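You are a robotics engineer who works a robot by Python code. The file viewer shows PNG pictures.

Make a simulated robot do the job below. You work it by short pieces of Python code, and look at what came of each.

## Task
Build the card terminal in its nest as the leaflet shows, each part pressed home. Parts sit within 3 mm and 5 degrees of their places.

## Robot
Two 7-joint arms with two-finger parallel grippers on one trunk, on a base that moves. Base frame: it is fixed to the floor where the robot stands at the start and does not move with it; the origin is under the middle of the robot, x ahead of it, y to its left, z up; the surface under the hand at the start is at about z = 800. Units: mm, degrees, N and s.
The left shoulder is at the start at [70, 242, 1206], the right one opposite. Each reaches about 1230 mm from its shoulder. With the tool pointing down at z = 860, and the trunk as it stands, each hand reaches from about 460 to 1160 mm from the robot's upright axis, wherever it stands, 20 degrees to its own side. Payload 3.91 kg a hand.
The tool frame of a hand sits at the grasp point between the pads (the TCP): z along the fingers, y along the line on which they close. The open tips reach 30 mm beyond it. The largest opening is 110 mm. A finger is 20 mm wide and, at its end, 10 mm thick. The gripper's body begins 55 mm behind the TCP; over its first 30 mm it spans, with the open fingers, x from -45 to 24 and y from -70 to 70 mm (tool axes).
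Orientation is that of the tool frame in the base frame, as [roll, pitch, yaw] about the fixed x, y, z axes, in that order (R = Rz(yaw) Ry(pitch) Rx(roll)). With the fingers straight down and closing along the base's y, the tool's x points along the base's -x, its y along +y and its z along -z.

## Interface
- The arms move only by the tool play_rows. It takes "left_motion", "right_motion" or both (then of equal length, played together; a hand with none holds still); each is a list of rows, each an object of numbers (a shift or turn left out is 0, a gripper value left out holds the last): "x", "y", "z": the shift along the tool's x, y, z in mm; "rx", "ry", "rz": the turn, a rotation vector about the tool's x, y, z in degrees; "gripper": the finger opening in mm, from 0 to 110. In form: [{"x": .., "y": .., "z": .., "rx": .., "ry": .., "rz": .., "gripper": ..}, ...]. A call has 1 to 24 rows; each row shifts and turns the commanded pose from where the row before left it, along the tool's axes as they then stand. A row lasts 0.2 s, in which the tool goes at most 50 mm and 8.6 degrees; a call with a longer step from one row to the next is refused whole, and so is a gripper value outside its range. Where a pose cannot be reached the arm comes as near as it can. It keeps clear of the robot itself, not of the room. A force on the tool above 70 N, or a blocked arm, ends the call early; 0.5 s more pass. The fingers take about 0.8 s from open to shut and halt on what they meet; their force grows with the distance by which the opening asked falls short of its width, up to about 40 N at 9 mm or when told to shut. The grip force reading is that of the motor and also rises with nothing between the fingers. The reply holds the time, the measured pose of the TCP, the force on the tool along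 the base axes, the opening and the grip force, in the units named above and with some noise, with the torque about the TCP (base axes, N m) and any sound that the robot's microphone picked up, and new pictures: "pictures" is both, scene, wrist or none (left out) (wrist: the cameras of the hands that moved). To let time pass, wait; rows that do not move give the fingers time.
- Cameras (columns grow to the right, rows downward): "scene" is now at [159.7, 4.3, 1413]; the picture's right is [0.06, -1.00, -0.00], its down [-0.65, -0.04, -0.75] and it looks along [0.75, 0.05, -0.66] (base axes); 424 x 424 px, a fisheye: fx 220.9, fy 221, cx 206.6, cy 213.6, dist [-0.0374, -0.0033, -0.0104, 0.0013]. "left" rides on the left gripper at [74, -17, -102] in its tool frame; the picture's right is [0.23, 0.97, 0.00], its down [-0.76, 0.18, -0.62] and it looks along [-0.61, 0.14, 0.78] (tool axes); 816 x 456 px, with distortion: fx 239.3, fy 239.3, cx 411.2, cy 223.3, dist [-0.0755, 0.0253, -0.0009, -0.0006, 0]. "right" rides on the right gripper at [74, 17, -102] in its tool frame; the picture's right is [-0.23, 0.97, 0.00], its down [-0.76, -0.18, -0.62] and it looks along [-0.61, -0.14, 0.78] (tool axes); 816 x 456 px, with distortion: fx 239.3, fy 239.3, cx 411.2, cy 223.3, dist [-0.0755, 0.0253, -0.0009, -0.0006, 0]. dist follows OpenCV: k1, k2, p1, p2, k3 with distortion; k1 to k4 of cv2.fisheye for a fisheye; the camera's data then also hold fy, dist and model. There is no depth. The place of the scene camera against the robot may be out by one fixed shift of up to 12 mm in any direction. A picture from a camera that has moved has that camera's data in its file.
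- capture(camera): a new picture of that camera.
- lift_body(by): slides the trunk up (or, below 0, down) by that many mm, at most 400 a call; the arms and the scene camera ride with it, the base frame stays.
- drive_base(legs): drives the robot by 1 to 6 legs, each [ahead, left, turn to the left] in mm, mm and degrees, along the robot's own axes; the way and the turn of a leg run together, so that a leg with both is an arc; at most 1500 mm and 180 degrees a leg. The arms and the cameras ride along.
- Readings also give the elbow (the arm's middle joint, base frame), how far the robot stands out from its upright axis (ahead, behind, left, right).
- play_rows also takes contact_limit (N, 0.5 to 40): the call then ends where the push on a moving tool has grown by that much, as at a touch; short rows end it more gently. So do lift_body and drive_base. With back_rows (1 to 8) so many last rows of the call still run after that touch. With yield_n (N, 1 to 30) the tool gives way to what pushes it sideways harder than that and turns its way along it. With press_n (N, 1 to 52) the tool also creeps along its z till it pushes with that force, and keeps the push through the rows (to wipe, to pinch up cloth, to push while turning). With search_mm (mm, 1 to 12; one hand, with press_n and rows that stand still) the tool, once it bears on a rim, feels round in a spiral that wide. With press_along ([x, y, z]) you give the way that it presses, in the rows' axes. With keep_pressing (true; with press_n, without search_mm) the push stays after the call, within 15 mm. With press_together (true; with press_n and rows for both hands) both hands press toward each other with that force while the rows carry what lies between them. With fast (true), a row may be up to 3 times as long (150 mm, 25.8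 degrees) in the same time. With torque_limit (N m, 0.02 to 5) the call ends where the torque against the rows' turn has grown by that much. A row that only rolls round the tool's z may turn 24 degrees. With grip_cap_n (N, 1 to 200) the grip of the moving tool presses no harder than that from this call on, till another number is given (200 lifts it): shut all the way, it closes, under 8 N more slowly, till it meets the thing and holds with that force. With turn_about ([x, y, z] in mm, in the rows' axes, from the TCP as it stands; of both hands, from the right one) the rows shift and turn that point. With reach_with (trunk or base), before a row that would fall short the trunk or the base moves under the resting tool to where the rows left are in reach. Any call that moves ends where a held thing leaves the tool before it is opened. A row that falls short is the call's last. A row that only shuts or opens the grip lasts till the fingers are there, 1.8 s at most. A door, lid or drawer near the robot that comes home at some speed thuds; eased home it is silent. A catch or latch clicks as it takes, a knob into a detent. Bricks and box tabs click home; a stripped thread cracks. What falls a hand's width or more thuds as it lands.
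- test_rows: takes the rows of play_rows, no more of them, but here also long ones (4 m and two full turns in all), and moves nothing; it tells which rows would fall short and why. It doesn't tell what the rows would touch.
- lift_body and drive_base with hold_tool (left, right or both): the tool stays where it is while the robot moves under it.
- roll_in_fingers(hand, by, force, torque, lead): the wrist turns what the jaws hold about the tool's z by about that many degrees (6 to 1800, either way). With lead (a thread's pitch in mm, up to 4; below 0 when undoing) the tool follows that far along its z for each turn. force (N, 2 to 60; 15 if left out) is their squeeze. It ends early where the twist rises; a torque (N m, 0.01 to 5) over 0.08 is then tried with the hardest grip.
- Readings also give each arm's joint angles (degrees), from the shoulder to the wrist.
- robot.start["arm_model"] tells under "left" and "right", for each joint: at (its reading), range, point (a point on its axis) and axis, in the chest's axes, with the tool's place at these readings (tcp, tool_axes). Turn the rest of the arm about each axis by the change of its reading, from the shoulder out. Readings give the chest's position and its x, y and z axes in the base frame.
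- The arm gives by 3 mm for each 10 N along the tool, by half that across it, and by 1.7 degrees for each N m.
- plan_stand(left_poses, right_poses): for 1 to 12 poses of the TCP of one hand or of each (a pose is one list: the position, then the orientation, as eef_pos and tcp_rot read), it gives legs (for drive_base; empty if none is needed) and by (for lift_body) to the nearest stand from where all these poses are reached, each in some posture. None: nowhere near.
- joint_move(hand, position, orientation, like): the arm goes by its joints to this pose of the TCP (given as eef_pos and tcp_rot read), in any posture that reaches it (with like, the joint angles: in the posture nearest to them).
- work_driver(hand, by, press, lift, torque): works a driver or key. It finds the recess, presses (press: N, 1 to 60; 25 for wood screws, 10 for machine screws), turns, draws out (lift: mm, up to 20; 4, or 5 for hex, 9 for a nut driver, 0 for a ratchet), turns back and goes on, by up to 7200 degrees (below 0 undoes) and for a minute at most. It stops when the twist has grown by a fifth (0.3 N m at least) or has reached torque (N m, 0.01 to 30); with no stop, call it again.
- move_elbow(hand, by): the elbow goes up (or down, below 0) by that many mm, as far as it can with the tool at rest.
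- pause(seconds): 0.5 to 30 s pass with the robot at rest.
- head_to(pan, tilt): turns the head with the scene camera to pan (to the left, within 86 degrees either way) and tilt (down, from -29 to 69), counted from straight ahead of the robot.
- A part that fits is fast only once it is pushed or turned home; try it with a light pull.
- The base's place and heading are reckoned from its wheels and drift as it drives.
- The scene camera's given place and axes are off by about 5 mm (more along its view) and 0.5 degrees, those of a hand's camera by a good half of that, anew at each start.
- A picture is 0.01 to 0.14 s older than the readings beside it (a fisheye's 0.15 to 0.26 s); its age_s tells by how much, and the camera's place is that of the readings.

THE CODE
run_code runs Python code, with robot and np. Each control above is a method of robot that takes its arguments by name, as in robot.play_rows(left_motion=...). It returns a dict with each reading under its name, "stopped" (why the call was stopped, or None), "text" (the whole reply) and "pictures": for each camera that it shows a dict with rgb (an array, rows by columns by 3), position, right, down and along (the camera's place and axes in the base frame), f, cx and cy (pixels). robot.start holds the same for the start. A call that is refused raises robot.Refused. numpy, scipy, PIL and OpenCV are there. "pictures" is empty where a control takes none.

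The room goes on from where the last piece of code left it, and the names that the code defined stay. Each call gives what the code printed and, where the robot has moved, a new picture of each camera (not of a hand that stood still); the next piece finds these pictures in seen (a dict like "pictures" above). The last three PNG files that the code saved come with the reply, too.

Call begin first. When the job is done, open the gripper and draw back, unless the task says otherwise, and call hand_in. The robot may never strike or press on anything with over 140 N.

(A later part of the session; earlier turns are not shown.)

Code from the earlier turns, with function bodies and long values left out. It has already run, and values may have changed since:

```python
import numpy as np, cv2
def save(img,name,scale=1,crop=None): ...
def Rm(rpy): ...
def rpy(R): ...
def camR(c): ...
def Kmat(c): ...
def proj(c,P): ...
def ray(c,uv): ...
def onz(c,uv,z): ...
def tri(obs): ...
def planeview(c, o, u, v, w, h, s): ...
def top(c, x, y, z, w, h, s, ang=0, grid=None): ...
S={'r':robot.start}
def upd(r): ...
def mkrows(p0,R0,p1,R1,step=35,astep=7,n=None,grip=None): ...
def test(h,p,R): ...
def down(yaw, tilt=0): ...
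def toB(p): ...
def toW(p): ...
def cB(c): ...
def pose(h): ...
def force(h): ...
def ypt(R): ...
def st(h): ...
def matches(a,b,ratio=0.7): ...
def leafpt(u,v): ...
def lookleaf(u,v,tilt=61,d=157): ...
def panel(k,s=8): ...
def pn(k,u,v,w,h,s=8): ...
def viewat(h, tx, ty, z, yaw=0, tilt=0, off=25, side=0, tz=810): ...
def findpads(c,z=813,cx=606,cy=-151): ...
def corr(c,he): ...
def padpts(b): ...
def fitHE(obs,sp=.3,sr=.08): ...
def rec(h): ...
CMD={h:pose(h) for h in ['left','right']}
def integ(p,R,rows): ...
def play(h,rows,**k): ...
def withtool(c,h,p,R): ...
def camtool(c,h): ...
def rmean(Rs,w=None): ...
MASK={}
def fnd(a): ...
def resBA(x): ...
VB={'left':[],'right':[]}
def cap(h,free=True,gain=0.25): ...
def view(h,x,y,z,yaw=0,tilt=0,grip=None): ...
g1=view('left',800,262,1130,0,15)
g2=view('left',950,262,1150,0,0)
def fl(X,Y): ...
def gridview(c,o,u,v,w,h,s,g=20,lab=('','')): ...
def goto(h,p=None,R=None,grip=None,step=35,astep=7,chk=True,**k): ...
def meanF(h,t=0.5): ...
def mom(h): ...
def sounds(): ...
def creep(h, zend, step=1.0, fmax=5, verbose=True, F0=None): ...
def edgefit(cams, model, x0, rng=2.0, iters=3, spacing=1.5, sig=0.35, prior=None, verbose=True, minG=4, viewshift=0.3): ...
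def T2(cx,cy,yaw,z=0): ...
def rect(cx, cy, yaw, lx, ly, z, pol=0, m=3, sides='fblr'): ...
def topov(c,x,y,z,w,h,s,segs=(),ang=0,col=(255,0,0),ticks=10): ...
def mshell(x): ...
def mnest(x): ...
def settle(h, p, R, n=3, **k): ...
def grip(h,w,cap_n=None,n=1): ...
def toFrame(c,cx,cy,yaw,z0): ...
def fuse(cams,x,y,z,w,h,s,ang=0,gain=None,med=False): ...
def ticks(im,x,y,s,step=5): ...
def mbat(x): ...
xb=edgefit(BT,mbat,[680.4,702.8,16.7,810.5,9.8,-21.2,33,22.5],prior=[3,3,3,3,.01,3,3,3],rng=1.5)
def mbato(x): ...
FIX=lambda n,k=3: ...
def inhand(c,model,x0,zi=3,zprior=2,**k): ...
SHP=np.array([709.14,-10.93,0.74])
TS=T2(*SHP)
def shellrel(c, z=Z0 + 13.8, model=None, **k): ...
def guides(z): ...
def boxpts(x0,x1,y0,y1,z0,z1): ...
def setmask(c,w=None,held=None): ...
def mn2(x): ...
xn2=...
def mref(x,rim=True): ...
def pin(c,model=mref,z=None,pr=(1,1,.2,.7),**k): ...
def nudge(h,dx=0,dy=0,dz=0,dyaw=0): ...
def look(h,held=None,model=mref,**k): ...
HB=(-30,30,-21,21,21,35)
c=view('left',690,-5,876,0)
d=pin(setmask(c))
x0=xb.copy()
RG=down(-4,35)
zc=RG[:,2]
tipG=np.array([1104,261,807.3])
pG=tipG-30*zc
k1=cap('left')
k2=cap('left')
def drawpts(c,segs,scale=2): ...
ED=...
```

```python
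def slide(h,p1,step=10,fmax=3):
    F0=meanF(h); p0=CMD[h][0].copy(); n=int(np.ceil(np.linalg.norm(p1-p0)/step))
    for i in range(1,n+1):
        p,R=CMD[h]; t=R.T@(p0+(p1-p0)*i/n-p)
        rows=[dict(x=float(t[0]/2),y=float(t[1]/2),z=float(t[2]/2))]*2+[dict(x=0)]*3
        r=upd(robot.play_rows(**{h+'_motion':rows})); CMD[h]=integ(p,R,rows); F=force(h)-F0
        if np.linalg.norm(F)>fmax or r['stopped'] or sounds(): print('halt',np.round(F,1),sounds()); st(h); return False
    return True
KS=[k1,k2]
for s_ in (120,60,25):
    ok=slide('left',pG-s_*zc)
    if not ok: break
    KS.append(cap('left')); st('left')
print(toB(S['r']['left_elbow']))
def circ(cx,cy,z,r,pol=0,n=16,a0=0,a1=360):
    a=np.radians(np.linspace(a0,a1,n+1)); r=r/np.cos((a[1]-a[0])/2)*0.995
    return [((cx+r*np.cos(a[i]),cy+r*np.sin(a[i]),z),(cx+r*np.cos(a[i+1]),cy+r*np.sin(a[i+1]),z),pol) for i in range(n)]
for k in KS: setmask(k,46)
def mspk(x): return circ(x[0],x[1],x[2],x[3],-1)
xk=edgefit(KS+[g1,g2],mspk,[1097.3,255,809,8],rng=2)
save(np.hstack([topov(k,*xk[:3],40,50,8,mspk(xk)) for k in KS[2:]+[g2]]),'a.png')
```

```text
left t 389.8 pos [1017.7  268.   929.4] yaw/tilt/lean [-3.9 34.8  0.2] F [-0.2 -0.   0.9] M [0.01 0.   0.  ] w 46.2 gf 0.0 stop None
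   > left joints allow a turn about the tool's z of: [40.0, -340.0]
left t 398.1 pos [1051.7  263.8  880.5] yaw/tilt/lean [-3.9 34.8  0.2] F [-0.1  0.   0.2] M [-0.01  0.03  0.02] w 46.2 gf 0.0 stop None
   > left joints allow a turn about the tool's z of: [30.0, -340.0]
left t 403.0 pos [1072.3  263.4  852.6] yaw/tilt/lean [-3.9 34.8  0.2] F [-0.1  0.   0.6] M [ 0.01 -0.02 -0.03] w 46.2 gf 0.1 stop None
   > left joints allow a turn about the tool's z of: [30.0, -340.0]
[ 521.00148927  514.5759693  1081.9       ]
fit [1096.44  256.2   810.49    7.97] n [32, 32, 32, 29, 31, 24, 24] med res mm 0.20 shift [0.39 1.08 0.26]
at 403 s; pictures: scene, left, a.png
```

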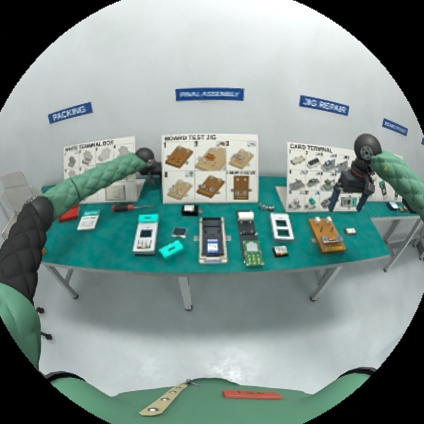

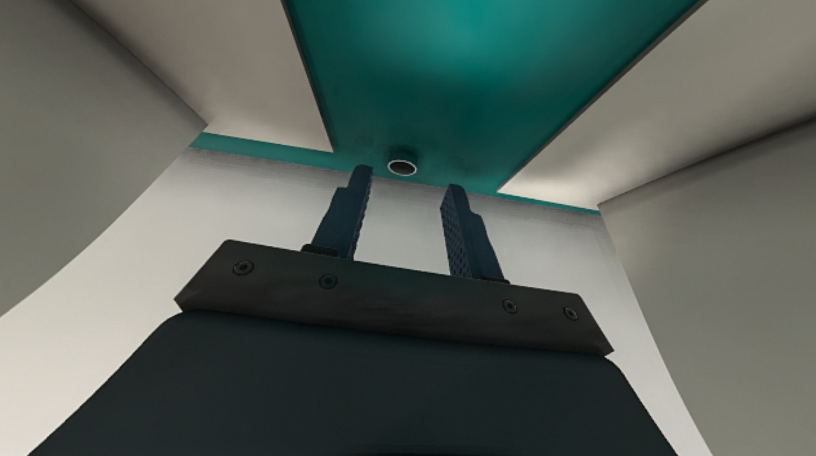

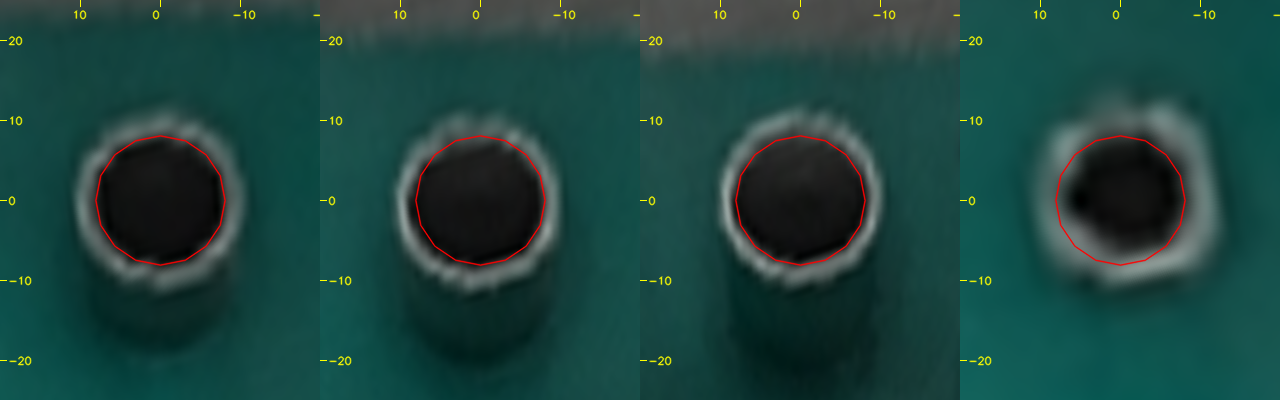

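```python
pG2=np.array([1103.3,257,807.3])-30*zc
ok=slide('left',pG-10*zc,8) and slide('left',pG2-4*zc,5) and slide('left',pG2,1.5,2.5)
st('left'); k=cap('left'); setmask(k,46)
print(edgefit([k],mspk,xk,prior=[3,3,.01,.01],viewshift=0))
if ok:
    grip('left',0,15)
    slide('left',pG2+[0,1,8],4,4); st('left')
save(cap('left')['rgb'][::-1,::-1].copy(),'a.png',4,(280,170,540,360))
```

```text
left t 412.2 pos [1084.7  258.4  829.8] yaw/tilt/lean [-3.9 34.8  0.2] F [-0.1  0.4  0.6] M [ 0.02 -0.02  0.  ] w 46.2 gf 0.1 stop None
   > left joints allow a turn about the tool's z of: [30.0, -340.0]
fit [1095.53  256.5   810.49    7.97] n [32] med res mm 0.22 shift [0. 0. 0.]
[1095.52837238  256.49567036  810.48610882    7.96595515]
left t 415.3 pos [1085.4  257.9  830.9] yaw/tilt/lean [-4.2 35.2 -0.1] F [-0.   0.7  1.7] M [ 0.05 -0.06  0.02] w 18.8 gf 12.3 stop None
   > left joints allow a turn about the tool's z of: [30.0, -340.0]
left t 420.0 pos [1086.4  259.2  837.2] yaw/tilt/lean [-4.3 34.8  0.3] F [0.4 0.4 1.2] M [0.01 0.02 0.01] w 18.8 gf 12.4 stop None
   > left joints allow a turn about the tool's z of: [30.0, -340.0]
at 420 s; pictures: scene, left, a.png
```

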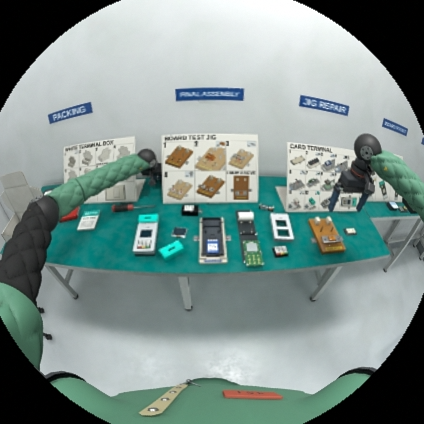

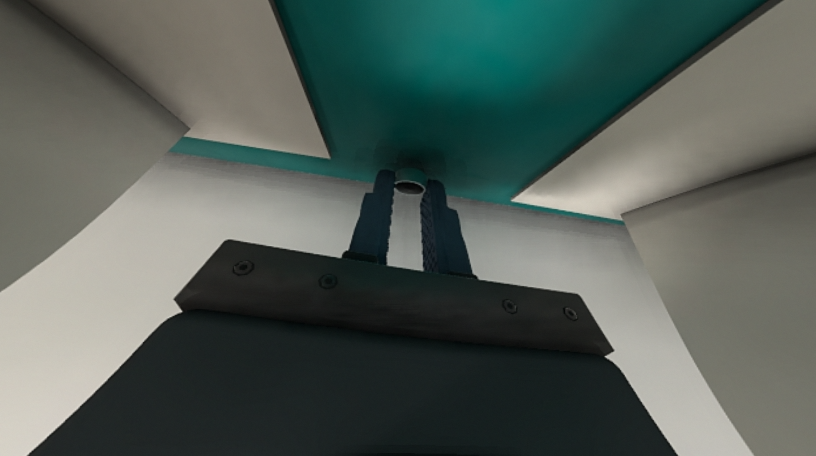

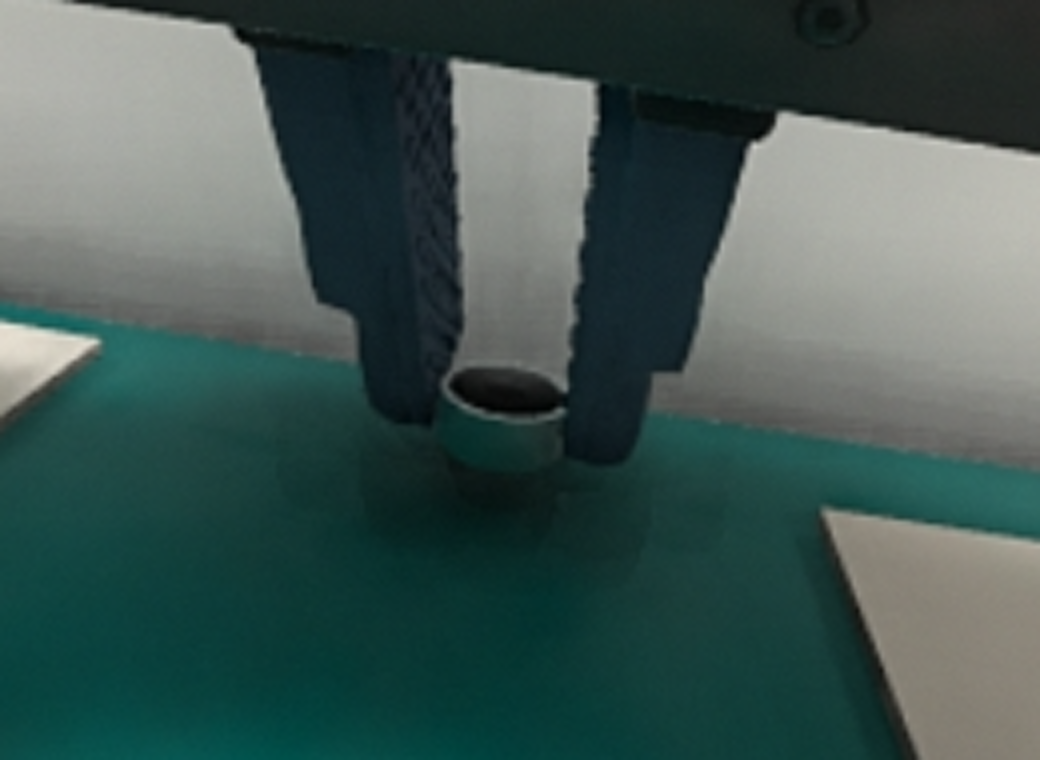

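```python
ok=slide('left',pG-15*zc+[0,0,2],5) and slide('left',pG-100*zc,12) and slide('left',pG-220*zc,20)
st('left')
if ok:
    goto('left',pG-220*zc+[-120,0,-20],step=25)
    goto('left',[660,400,900],step=25); goto('left',[660,400,845],step=15)
    c=cap('left'); setmask(c,19); c['mask'][:]=255
    save(c['rgb'][::-1,::-1].copy(),'a.png',4,(280,170,540,360))
    o=creep('left',826,1,2.5); st('left')
```

```text
left t 448.0 pos [ 960.9  269.5 1012.2] yaw/tilt/lean [-4.4 35.1  0.4] F [ 0.2  0.1 -0.7] M [0.02 0.01 0.04] w 18.8 gf 12.2 stop None
   > left joints allow a turn about the tool's z of: [40.0, -340.0]
z 843.6 read 843.2 F [ 1.4 -0.3  0.1] M [0.01 0.   0.02] w 18.8 
z 842.6 read 843.6 F [ 0.8 -0.5 -0.6] M [-0.02 -0.02  0.02] w 18.8 
z 841.6 read 840.4 F [1.6 0.2 0.2] M [ 0.01 -0.05  0.01] w 18.8 
z 840.6 read 840.0 F [ 0.8 -0.4 -0.1] M [-0.01 -0.    0.04] w 18.8 
z 839.6 read 839.6 F [ 1.5 -0.7 -0.9] M [-0.    0.01  0.  ] w 18.8 
z 838.6 read 837.9 F [ 0.3  0.5 -0.8] M [ 0.    0.01 -0.02] w 18.8 
z 837.6 read 839.0 F [ 0.9 -1.  -0.2] M [ 0.02  0.   -0.01] w 18.8 
z 836.6 read 836.6 F [1.  0.2 0. ] M [-0.01 -0.02  0.02] w 18.8 
z 835.6 read 835.7 F [ 1.5 -0.9 -0.7] M [0.   0.01 0.  ] w 18.8 
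z 834.6 read 835.0 F [1.2 0.4 0.2] M [-0.01 -0.03  0.01] w 18.8 
z 833.6 read 832.9 F [ 0.6 -0.2  0.6] M [ 0.02 -0.03  0.  ] w 18.8 
z 831.6 read 831.8 F [ 1.2 -0.7  1. ] M [-0.02 -0.06  0.  ] w 18.8 
z 830.6 read 831.7 F [ 2.4 -0.   3.5] M [ 0.   -0.04  0.02] w 18.8 
left t 468.3 pos [660.1 399.2 831.7] yaw/tilt/lean [-4.2 35.   0. ] F [1.3 0.3 3.5] M [ 0.   -0.04  0.02] w 18.8 gf 12.2 stop None
   > left joints allow a turn about the tool's z of: [60.0, -300.0]
at 468 s; pictures: scene, left, a.png
```

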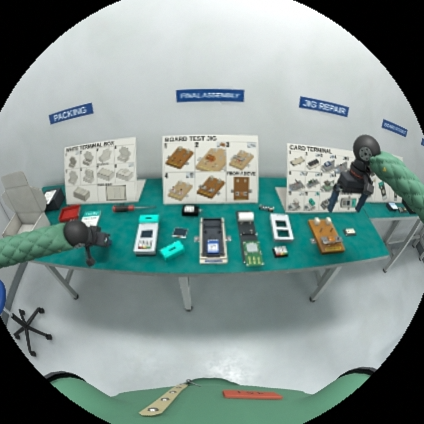

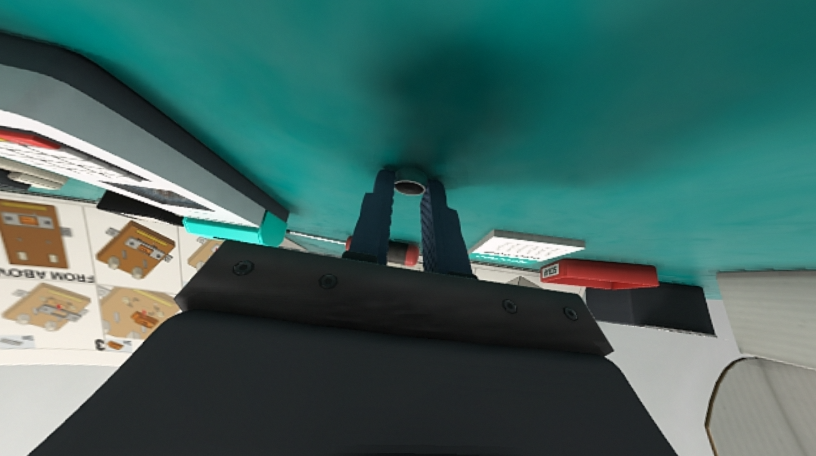

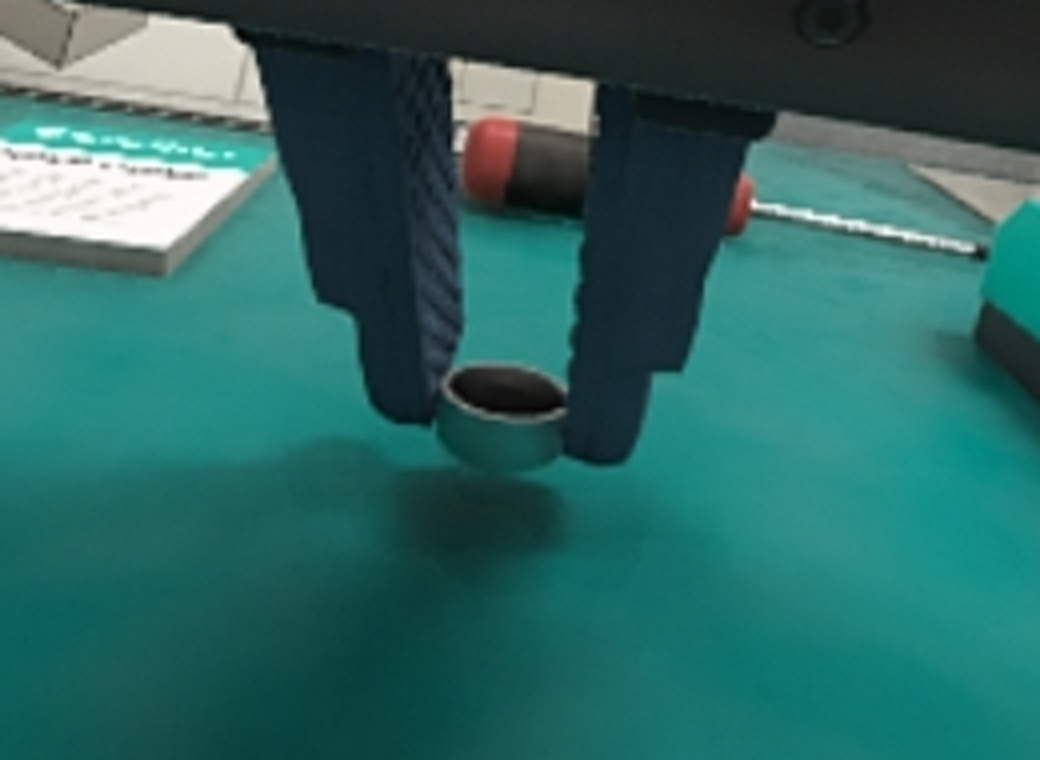

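```python
nudge('left',0,0,0.7)
grip('left',44)
p=CMD['left'][0]; goto('left',p+[0,0,40],step=12)
KS=[]
for a in [(690,400,858,0),(670,415,858,90),(650,400,858,180),(670,400,865,90,0)]:
    KS.append(setmask(view('left',*a,grip=60)))
xk=edgefit(KS,mspk,[670,399,810,8],rng=3,iters=4)
save(np.hstack([topov(k,*xk[:3],40,50,10,mspk(xk)) for k in KS]),'a.png')
```

```text
left t 470.6 pos [660.  399.2 831.5] yaw/tilt/lean [-4.2 34.7  0.2] F [-0.5  0.2  0.5] M [0.02 0.   0.04] w 43.6 gf 0.0 stop None
   > left joints allow a turn about the tool's z of: [60.0, -300.0]
fit [671.34 399.27 809.63   8.49] n [32, 32, 32, 32] med res mm 0.10 shift [0.32 0.31 0.09]
at 484 s; pictures: scene, left, a.png
```

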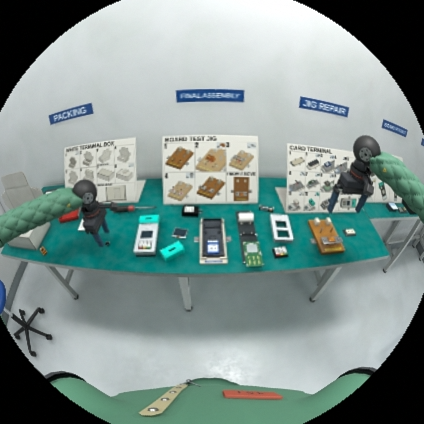

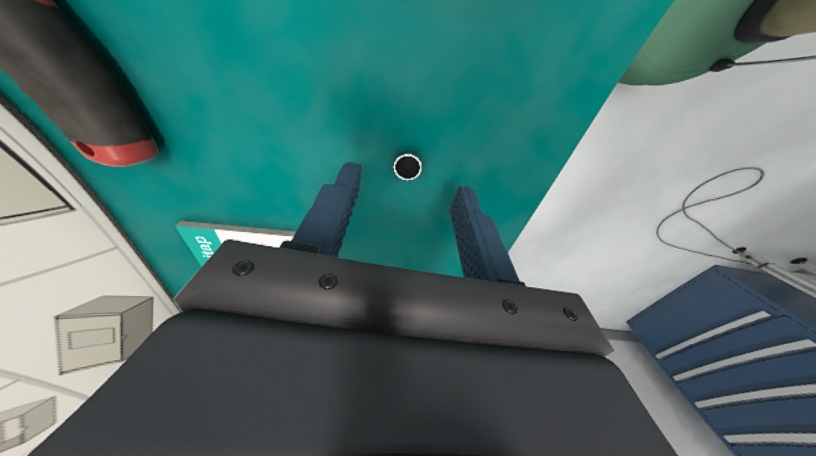

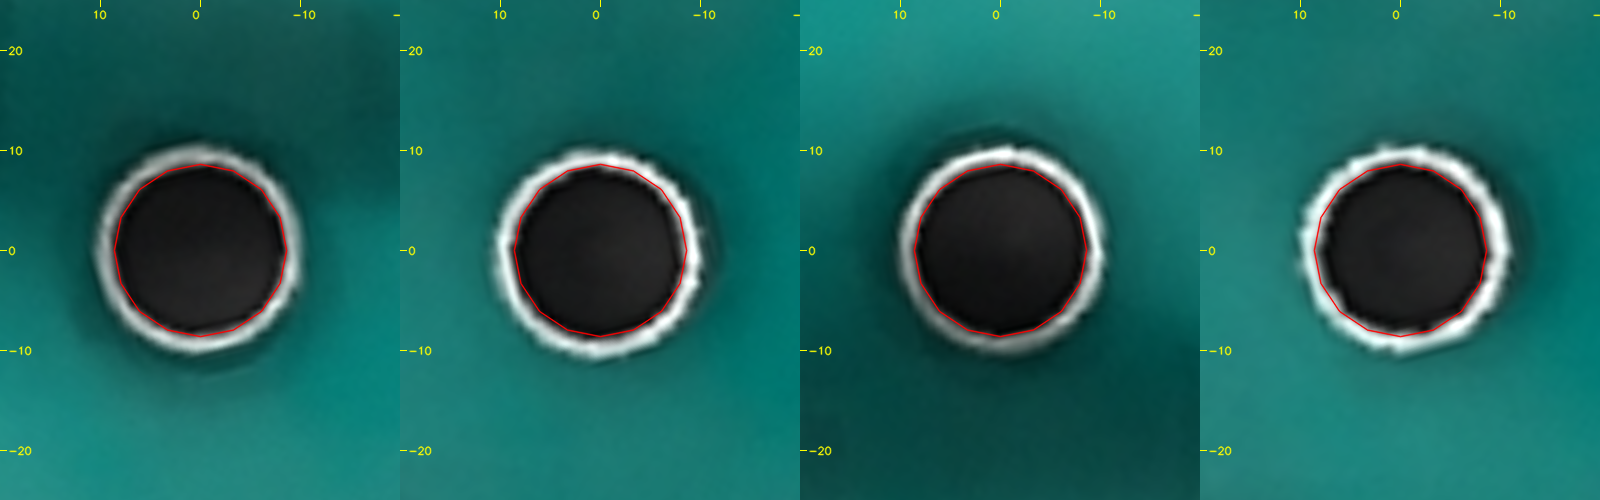

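```python
goto('left',[671,399,870],down(SHP[2]),grip=34)
c=settle('left',[xk[0],xk[1],845],down(SHP[2]))
o=creep('left',834.5,4,3)
c=setmask(cap('left')); x=edgefit([c],mspk,xk,prior=[3,3,.01,.01],viewshift=0); print(c['tp'])
grip('left',0,18)
goto('left',[xk[0],xk[1],860],step=8); upd(robot.pause(seconds=0.5)); c=cap('left'); c['mask']=MASK['left']*0+255
def spk_in(c):
    x=edgefit([c],mspk,[c['tp'][0],c['tp'][1],c['tp'][2]-24.9,xk[3]],prior=[3,3,.01,.01],viewshift=0); print('in hand',np.round(x[:3]-c['tp'],2)); return x
x=spk_in(c)
goto('left',[671,399,915]); p=TS(-2.2,0,0)
goto('left',[p[0],p[1],915])
c=settle('left',[p[0],p[1],855],down(SHP[2]))
HK=(-11,11,-11,11,24,35)
d=pin(setmask(c,held=HK)); d2=dict(d); d2['mask']=MASK['left']*0+255; x=spk_in(d2)
save(topov(d,-2,0,6.5,60,60,10,circ(-2,0,6.5,11.2)),'a.png')
```

```text
z 834.5 read 834.5 F [ 0.7  0.2 -0.9] M [-0.02  0.01  0.  ] w 34.0 
fit [670.56 399.25 809.63   8.49] n [32] med res mm 0.01 shift [0. 0. 0.]
[671.07134163 398.79581765 834.73544154]
left t 500.2 pos [670.2 398.  834.1] yaw/tilt/lean [ 0.8 -0.   0.1] F [ 0.3 -0.3 -1. ] M [-0.    0.02  0.03] w 18.8 gf 14.9 stop None
   > left joints allow a turn about the tool's z of: [40.0, -300.0]
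fit [671.47 399.5  835.32   8.49] n [32] med res mm 0.08 shift [0. 0. 0.]
in hand [  0.27   0.24 -24.9 ]
ref seen off by [-0.34  1.06 -0.03 -0.21] | tcp in shell [-2.26 -0.42 48.19] [ 0.05 -0.08  0.07]
fit [-1.96 -0.19 23.29  8.49] n [32] med res mm 0.08 shift [0. 0. 0.]
in hand [  0.31   0.23 -24.9 ]
at 511 s; pictures: scene, left, a.png
```

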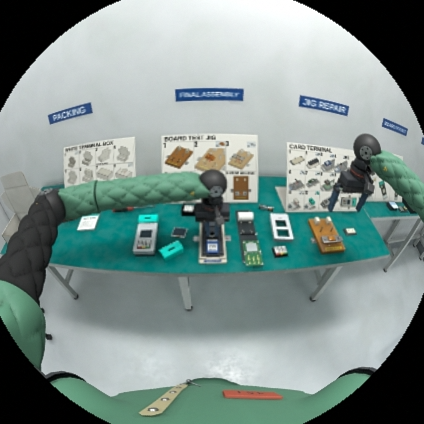

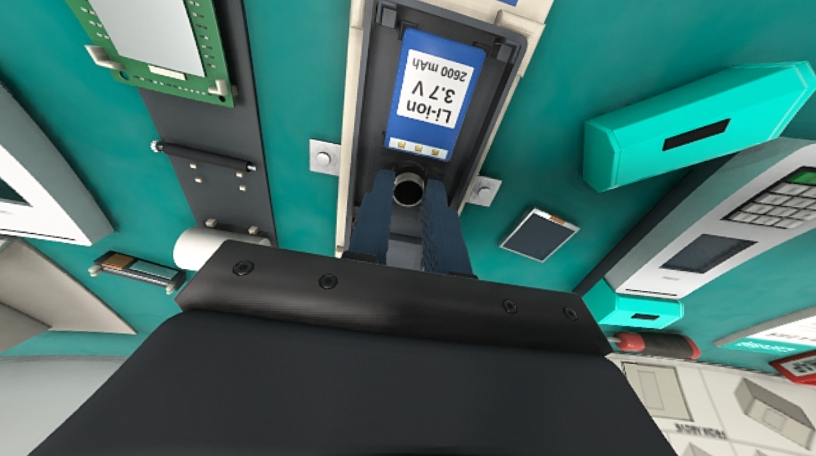

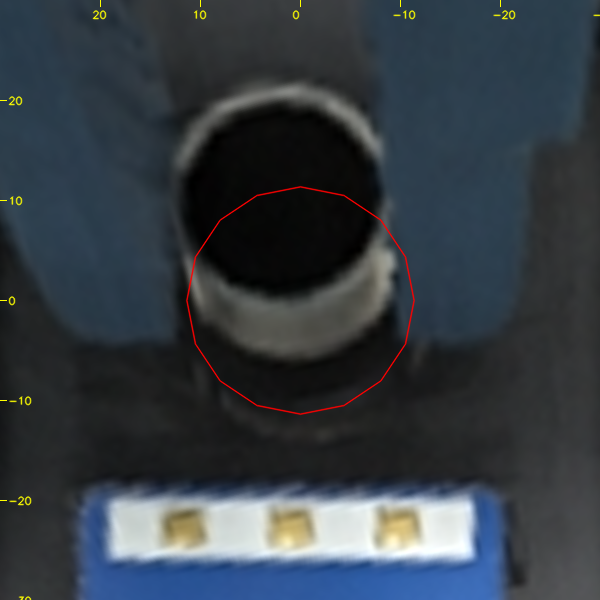

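```python
x0=xb.copy(); x0[:4]=[-53,0,0,15.3]
edgefit([d],mbat,x0,prior=[3,3,3,.01]+[.01]*4,viewshift=0)
edgefit([d],mshell,[0,0,0,178,70,13.8],prior=[3,3,3,.01,.01,.01],viewshift=0)
edgefit([d],mn2,np.r_[0,0,0,0,xn2[4:]],prior=[3,3,3]+[.01]*9,viewshift=0)
im=topov(d,-45,0,6.5,100,130,8,circ(-2,0,6.5,11.2)+rect(0,0,0,178,70,13.8,m=0)+rect(0,0,0,184,76,13.8,m=0)+guides(7))
save((255*(im/255.)**0.55).astype(np.uint8),'a.png')
```

```text
fit [-53.31   0.03  -0.09  15.3    9.8  -20.7   32.55  22.09] n [95] med res mm 0.10 shift [0. 0. 0.]
fit [  0.01   0.34   0.34 178.    70.    13.8 ] n [146] med res mm 0.10 shift [0. 0. 0.]
fit [  -0.     -0.1    -0.03   -0.     94.51   -0.38  100.81 -114.5  -103.34 -111.9   -30.34   29.54] n [104] med res mm 0.10 shift [0. 0. 0.]
at 511 s; pictures: a.png
```

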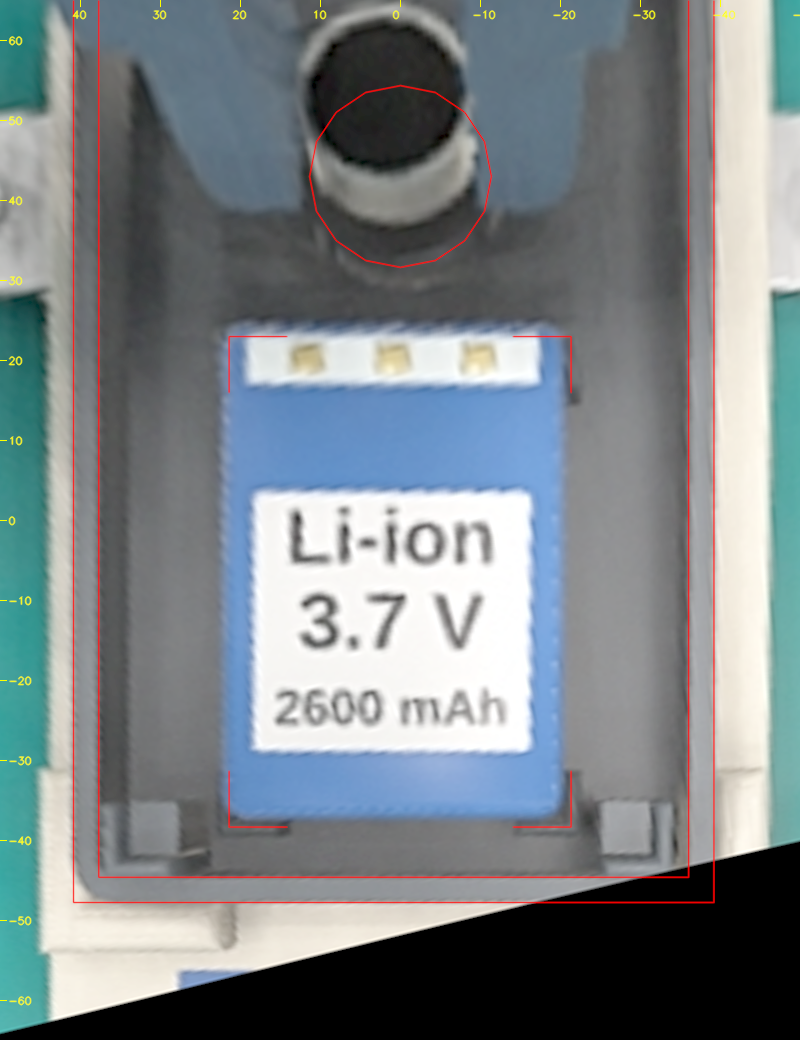

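```python
def creep(h,zend,step=1.0,fmax=5,verbose=True,F0=None,latmax=8):
    if F0 is None: F0=meanF(h,1.0)
    out=[]
    while CMD[h][0][2]>zend+1e-6:
        p,R=CMD[h]; dz=min(step,p[2]-zend); t=R.T@np.array([0,0,-dz])
        rows=[dict(x=float(t[0]),y=float(t[1]),z=float(t[2])),dict(x=0),dict(x=0),dict(x=0)]
        r=upd(robot.play_rows(**{h+'_motion':rows})); CMD[h]=integ(p,R,rows)
        F=force(h)-F0; out.append(np.r_[CMD[h][0][2],F,mom(h),pose(h)[0][2]])
        if verbose and (np.linalg.norm(F)>1.7 or sounds()): print('z %.1f read %.1f F'%(CMD[h][0][2],pose(h)[0][2]),np.round(F,1),'M',np.round(mom(h),2),'w',r[h+'_grip_width'],sounds() or '')
        if r['stopped'] or F[2]>fmax or np.hypot(F[0],F[1])>max(latmax,fmax): break
    return np.array(out)
nudge('left',-0.2,0.2,-4); d=look('left',HK)
o=creep('left',838,1,9); d=look('left',HK)
```

```text
ref seen off by [-0.42  0.17 -0.08 -0.58] | tcp in shell [-2.2  -0.36 44.02] [ 0.13 -0.05  0.11]
z 843.1 read 845.0 F [ 0.  -0.1  5.3] M [-0.01 -0.    0.02] w 18.8 
z 842.1 read 845.0 F [-0.4  1.2  6.5] M [ 0.01  0.   -0.04] w 18.8 
z 841.1 read 845.0 F [-0.7  0.1  7.9] M [-0.02  0.02  0.05] w 18.8 
z 840.1 read 845.0 F [-0.5  1.4 11. ] M [0.   0.   0.02] w 18.8 
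ref seen off by [ 0.05  0.49 -0.02  0.2 ] | tcp in shell [-2.14 -0.59 37.42] [ 0.07 -0.07  0.08]
at 523 s; pictures: scene, left
```

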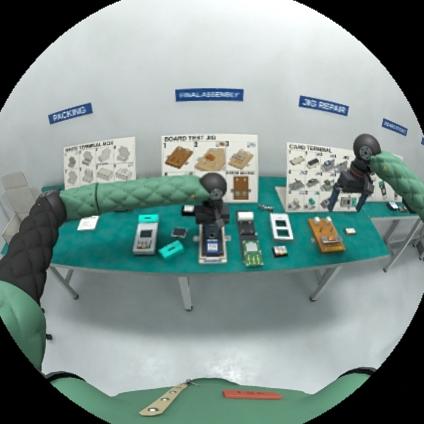

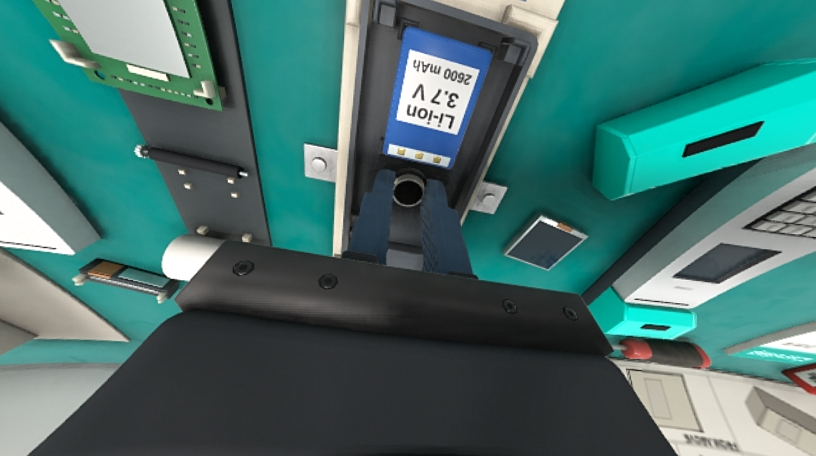

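```python
o=creep('left',835,1,19,F0=np.zeros(3)); d=look('left',HK); d2=dict(d); d2['mask']=MASK['left']*0+255; x=spk_in(d2)
```

```text
z 839.1 read 845.0 F [-1.8  1.8 12.6] M [0.02 0.01 0.02] w 18.8 
z 838.1 read 844.9 F [-1.6  0.8 15.8] M [0.05 0.06 0.04] w 18.8 
z 837.1 read 844.9 F [-1.7  1.9 17.3] M [0.03 0.03 0.04] w 18.8 
z 836.1 read 844.9 F [-3.1  1.9 19. ] M [ 0.05  0.04 -0.05] w 18.8 
z 835.1 read 844.9 F [-3.3  2.6 21.8] M [0.08 0.08 0.01] w 18.8 
ref seen off by [0.12 0.38 0.02 0.18] | tcp in shell [-2.14 -0.78 37.36] [ 0.05 -0.06  0.09]
fit [-1.8  -0.56 12.46  8.49] n [32] med res mm 0.02 shift [0. 0. 0.]
in hand [  0.35   0.22 -24.9 ]
at 528 s; pictures: scene
```

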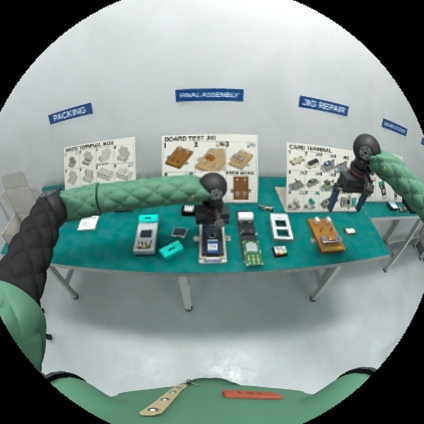

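```python
def pull(h,zs):
    for z in zs:
        p,R=CMD[h]; t=R.T@np.array([0,0,z-p[2]]); rows=[dict(x=float(t[0]),y=float(t[1]),z=float(t[2]))]+[dict(x=0)]*5
        upd(robot.play_rows(**{h+'_motion':rows})); CMD[h]=integ(p,R,rows)
        print('z %.1f read %.1f'%(z,pose(h)[0][2]),np.round(force(h),1),sounds() or '')
        if force(h)[2]<-3.5: break
pull('left',[840,844,845,846,847])
c=cap('left',gain=0); setmask(c,held=HK); d=pin(c,lambda x:mref(x,False))
x0=xb.copy(); x0[:4]=[-53.3,0,0,15.3]
edgefit([d],mbat,x0,prior=[3,3,3,3]+[.01]*4,viewshift=0)
```

```text
z 840.0 read 845.0 [-2.2  1.4 10.3] 
z 844.0 read 844.9 [-0.6 -0.8  1.3] 
z 845.0 read 845.8 [ 0.5 -0.2 -0.3] 
z 846.0 read 846.0 [-1.1  0.1  0.5] 
z 847.0 read 848.3 [ 0.8 -0.  -0.4] 
ref seen off by [-0.   0.2 -0.1 -0.8] | tcp in shell [-2.23 -0.09 40.33] [ 0.15 -0.02  0.08]
fit [-53.65  -0.3    0.08  16.06   9.8  -20.7   32.55  22.09] n [95] med res mm 0.09 shift [0. 0. 0.]
at 534 s; pictures: scene
```

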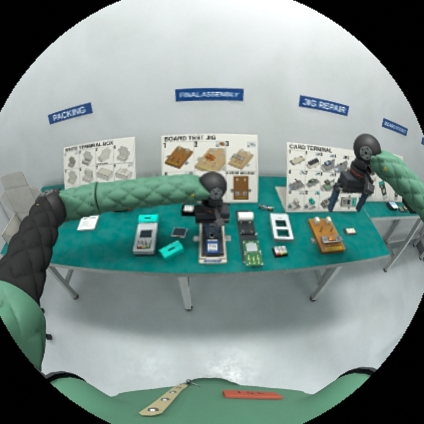

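```python
o=creep('left',843.5,1,4,F0=np.zeros(3))
nudge('left',0,0,1)
grip('left',28)
nudge('left',0,0,16); grip('left',0,18)
d=look('left')
o=creep('left',836,1,28,F0=np.zeros(3)); d=look('left')
```

```text
z 844.0 read 845.6 F [-0.5 -0.6  1.6] M [ 0.02  0.01 -0.02] w 18.8 
left t 539.9 pos [706.8 -11.1 844.4] yaw/tilt/lean [ 0.8 -0.1  0.2] F [-0.6 -0.2  0.4] M [ 0.    0.   -0.02] w 27.9 gf 0.1 stop None
   > left joints allow a turn about the tool's z of: [70.0, -290.0]
left t 543.0 pos [706.5 -11.1 860.2] yaw/tilt/lean [ 0.8 -0.   0.1] F [-0.4  0.1  0.5] M [-0.    0.01 -0.01] w 0.2 gf 31.2 stop None
   > left joints allow a turn about the tool's z of: [70.0, -290.0]
ref seen off by [ 0.15  0.19  0.13 -0.46] | tcp in shell [-2.98 -0.27 53.17] [-0.05 -0.06  0.02]
z 848.5 read 849.4 F [-1.1  0.8  2.9] M [ 0.02 -0.03 -0.05] w 0.2 
z 847.5 read 849.4 F [0.5 0.8 3.6] M [-0.04 -0.04  0.  ] w 0.2 
z 846.5 read 849.3 F [-1.1  1.5  8.6] M [ 0.02 -0.02  0.01] w 0.2 
z 845.5 read 849.3 F [-1.4  1.  11.1] M [ 0.03  0.01 -0.02] w 0.2 
z 844.5 read 849.3 F [-0.5  1.3 10.4] M [0.04 0.01 0.01] w 0.2 
z 843.5 read 849.3 F [-1.9  1.7 13.3] M [0.05 0.01 0.03] w 0.2 
z 842.5 read 849.2 F [-2.2  1.4 16.7] M [ 0.05 -0.01 -0.01] w 0.2 
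z 841.5 read 849.2 F [-3.2  1.8 17.3] M [0.02 0.08 0.01] w 0.2 
z 840.5 read 849.2 F [-2.2 -1.  19.4] M [ 0.   -0.01  0.01] w 0.2 
z 839.5 read 849.2 F [-2.4  1.5 21.4] M [ 0.05  0.06 -0.03] w 0.2 
z 838.5 read 849.2 F [-2.8  3.8 23.8] M [0.06 0.07 0.01] w 0.2 
z 837.5 read 849.1 F [-4.1  3.3 26.5] M [0.1  0.07 0.03] w 0.2 
z 836.5 read 849.1 F [-4.4  3.2 29.1] M [0.11 0.07 0.03] w 0.2 
ref seen off by [-0.27 -0.47  0.12 -0.45] | tcp in shell [-2.15 -0.72 42.05] [-0.1  -0.    0.05]
at 565 s; pictures: scene, left
```

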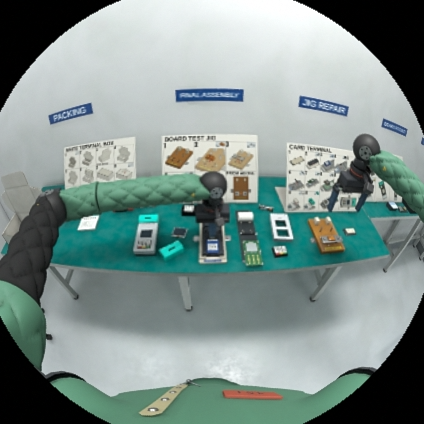

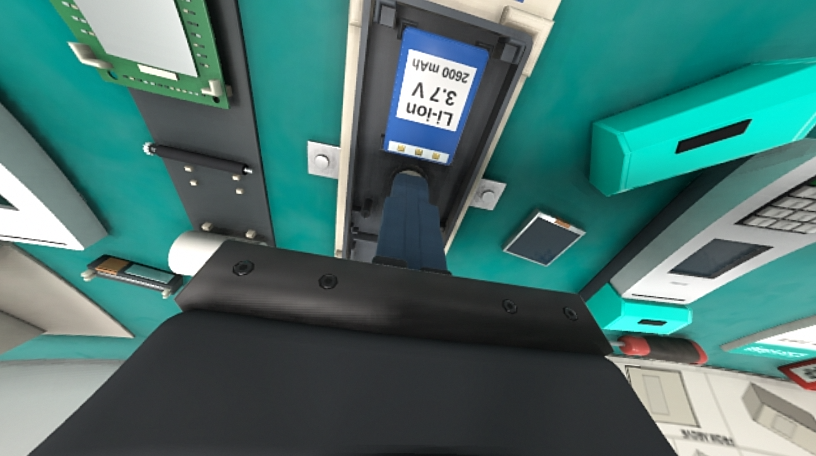

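```python
goto('left',[*CMD['left'][0][:2],875],step=10,chk=False); grip('left',110)
S3=[]
for a in [(725,-5,872,0),(715,5,880,90),(690,-15,875,180)]:
    S3.append(pin(setmask(view('left',*a))))
x=edgefit(S3,mspk,[-2,0,12,8.5],rng=2)
save(np.hstack([ticks(top(d,-5,0,7,80,90,7),-5,0,7) for d in S3]),'a.png')
```

```text
left t 567.4 pos [706.6 -10.8 875.9] yaw/tilt/lean [0.9 0.1 0.2] F [ 0.  -0.7  0.6] M [ 0.02  0.   -0.01] w 109.9 gf 0.1 stop None
   > left joints allow a turn about the tool's z of: [70.0, -280.0]
ref seen off by [ 0.32  0.27  0.04 -1.04] | tcp in shell [15.9   5.31 65.5 ] [-0.79  0.07 -0.01]
ref seen off by [ 0.26  0.21  0.1  -0.14] | tcp in shell [ 5.96 16.13 72.24] [89.08  0.15  0.14]
ref seen off by [-0.22  0.21 -0.18  0.59] | tcp in shell [-19.24  -3.98  66.68] [179.36   0.25  -0.03]
fit [-1.83 -0.57 11.66  8.54] n [32, 32, 32] med res mm 0.01 shift [0.03 0.04 0.01]
at 575 s; pictures: scene, left, a.png
```

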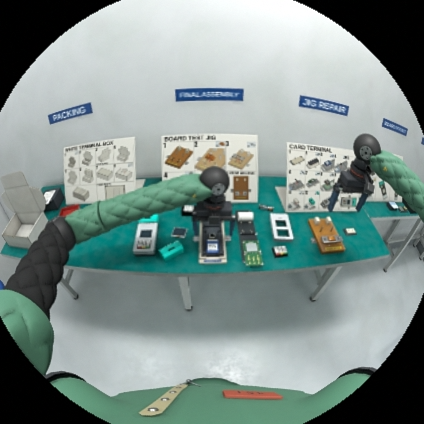

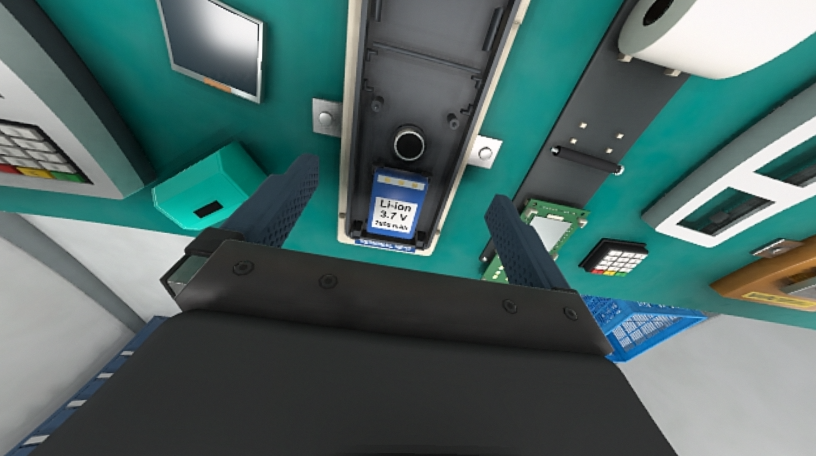

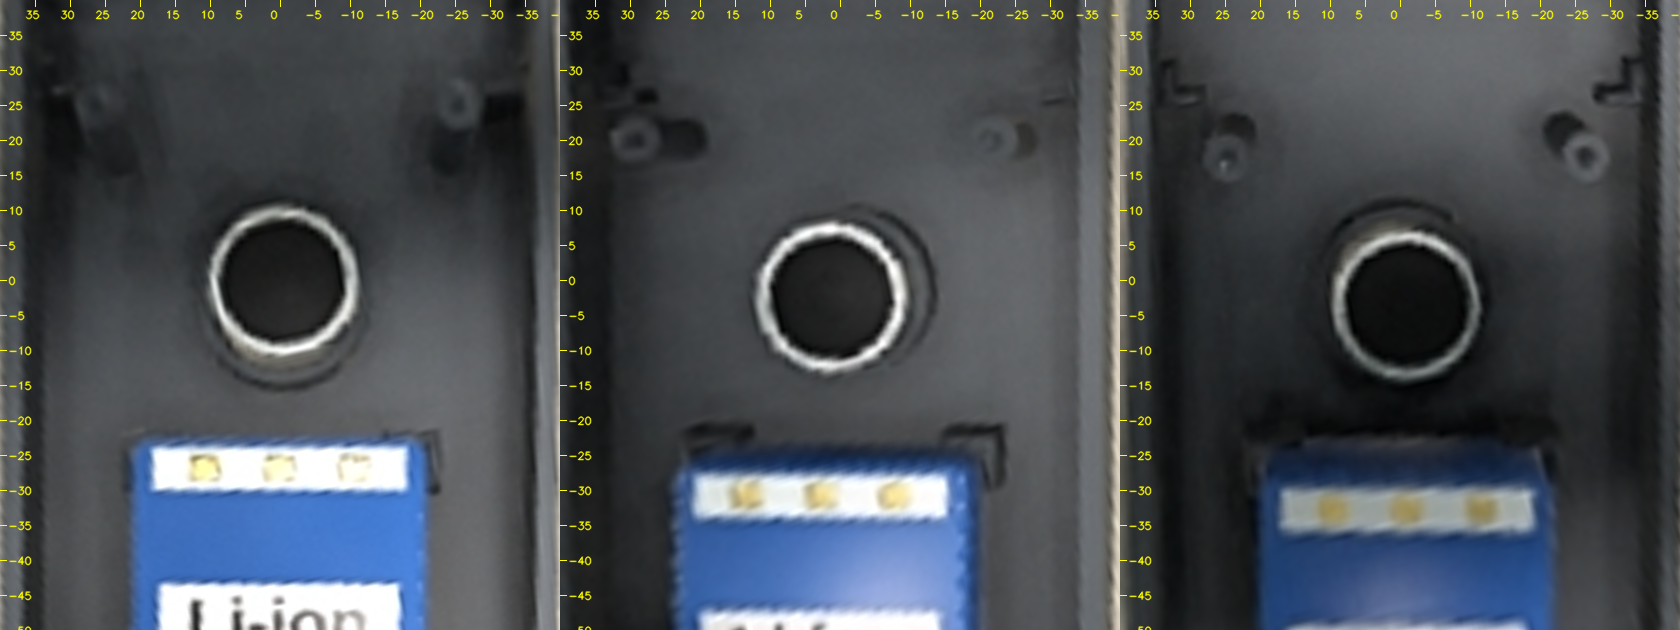

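```python
goto('left',[680,50,950],down(90)); goto('left',[620,450,1000],down(0))
for i in range(4):
    goto('right',[620+30*i,-420+30*i,1030-20*i],down(0),grip=60); upd(robot.pause(seconds=0.5)); c=cap('right',gain=0.4); print(np.round(c['dev'],1))
PR=[]
goto('right',[850,-262,900],down(-16))
for a in [(890,-268,868,-16),(868,-262,868,-16,25),(873,-275,868,-106),(870,-250,872,-60),(850,-255,875,-150)]:
    PR.append(setmask(view('right',*a)))
save(np.vstack([np.hstack([topov(c,875,-260,814,80,45,7,ang=-16,ticks=5) for c in PR[:3]]),np.hstack([topov(c,875,-260,814,80,45,7,ang=-16,ticks=5) for c in PR[3:]+[VB['right'][3]]])]),'a.png')
uv=proj(PR[1],[875,-260,808]).astype(int); save(PR[1]['rgb'][uv[1]-50:uv[1]+50,uv[0]-80:uv[0]+80][::-1,::-1].copy(),'b.png',7)
```

```text
[ 2.8 -0.2  1.2]
[0.2 0.4 0.2]
[0.3 0.2 0.6]
[ 0.3 -0.   0.5]
at 603 s; pictures: scene, right, left, a.png, b.png
```

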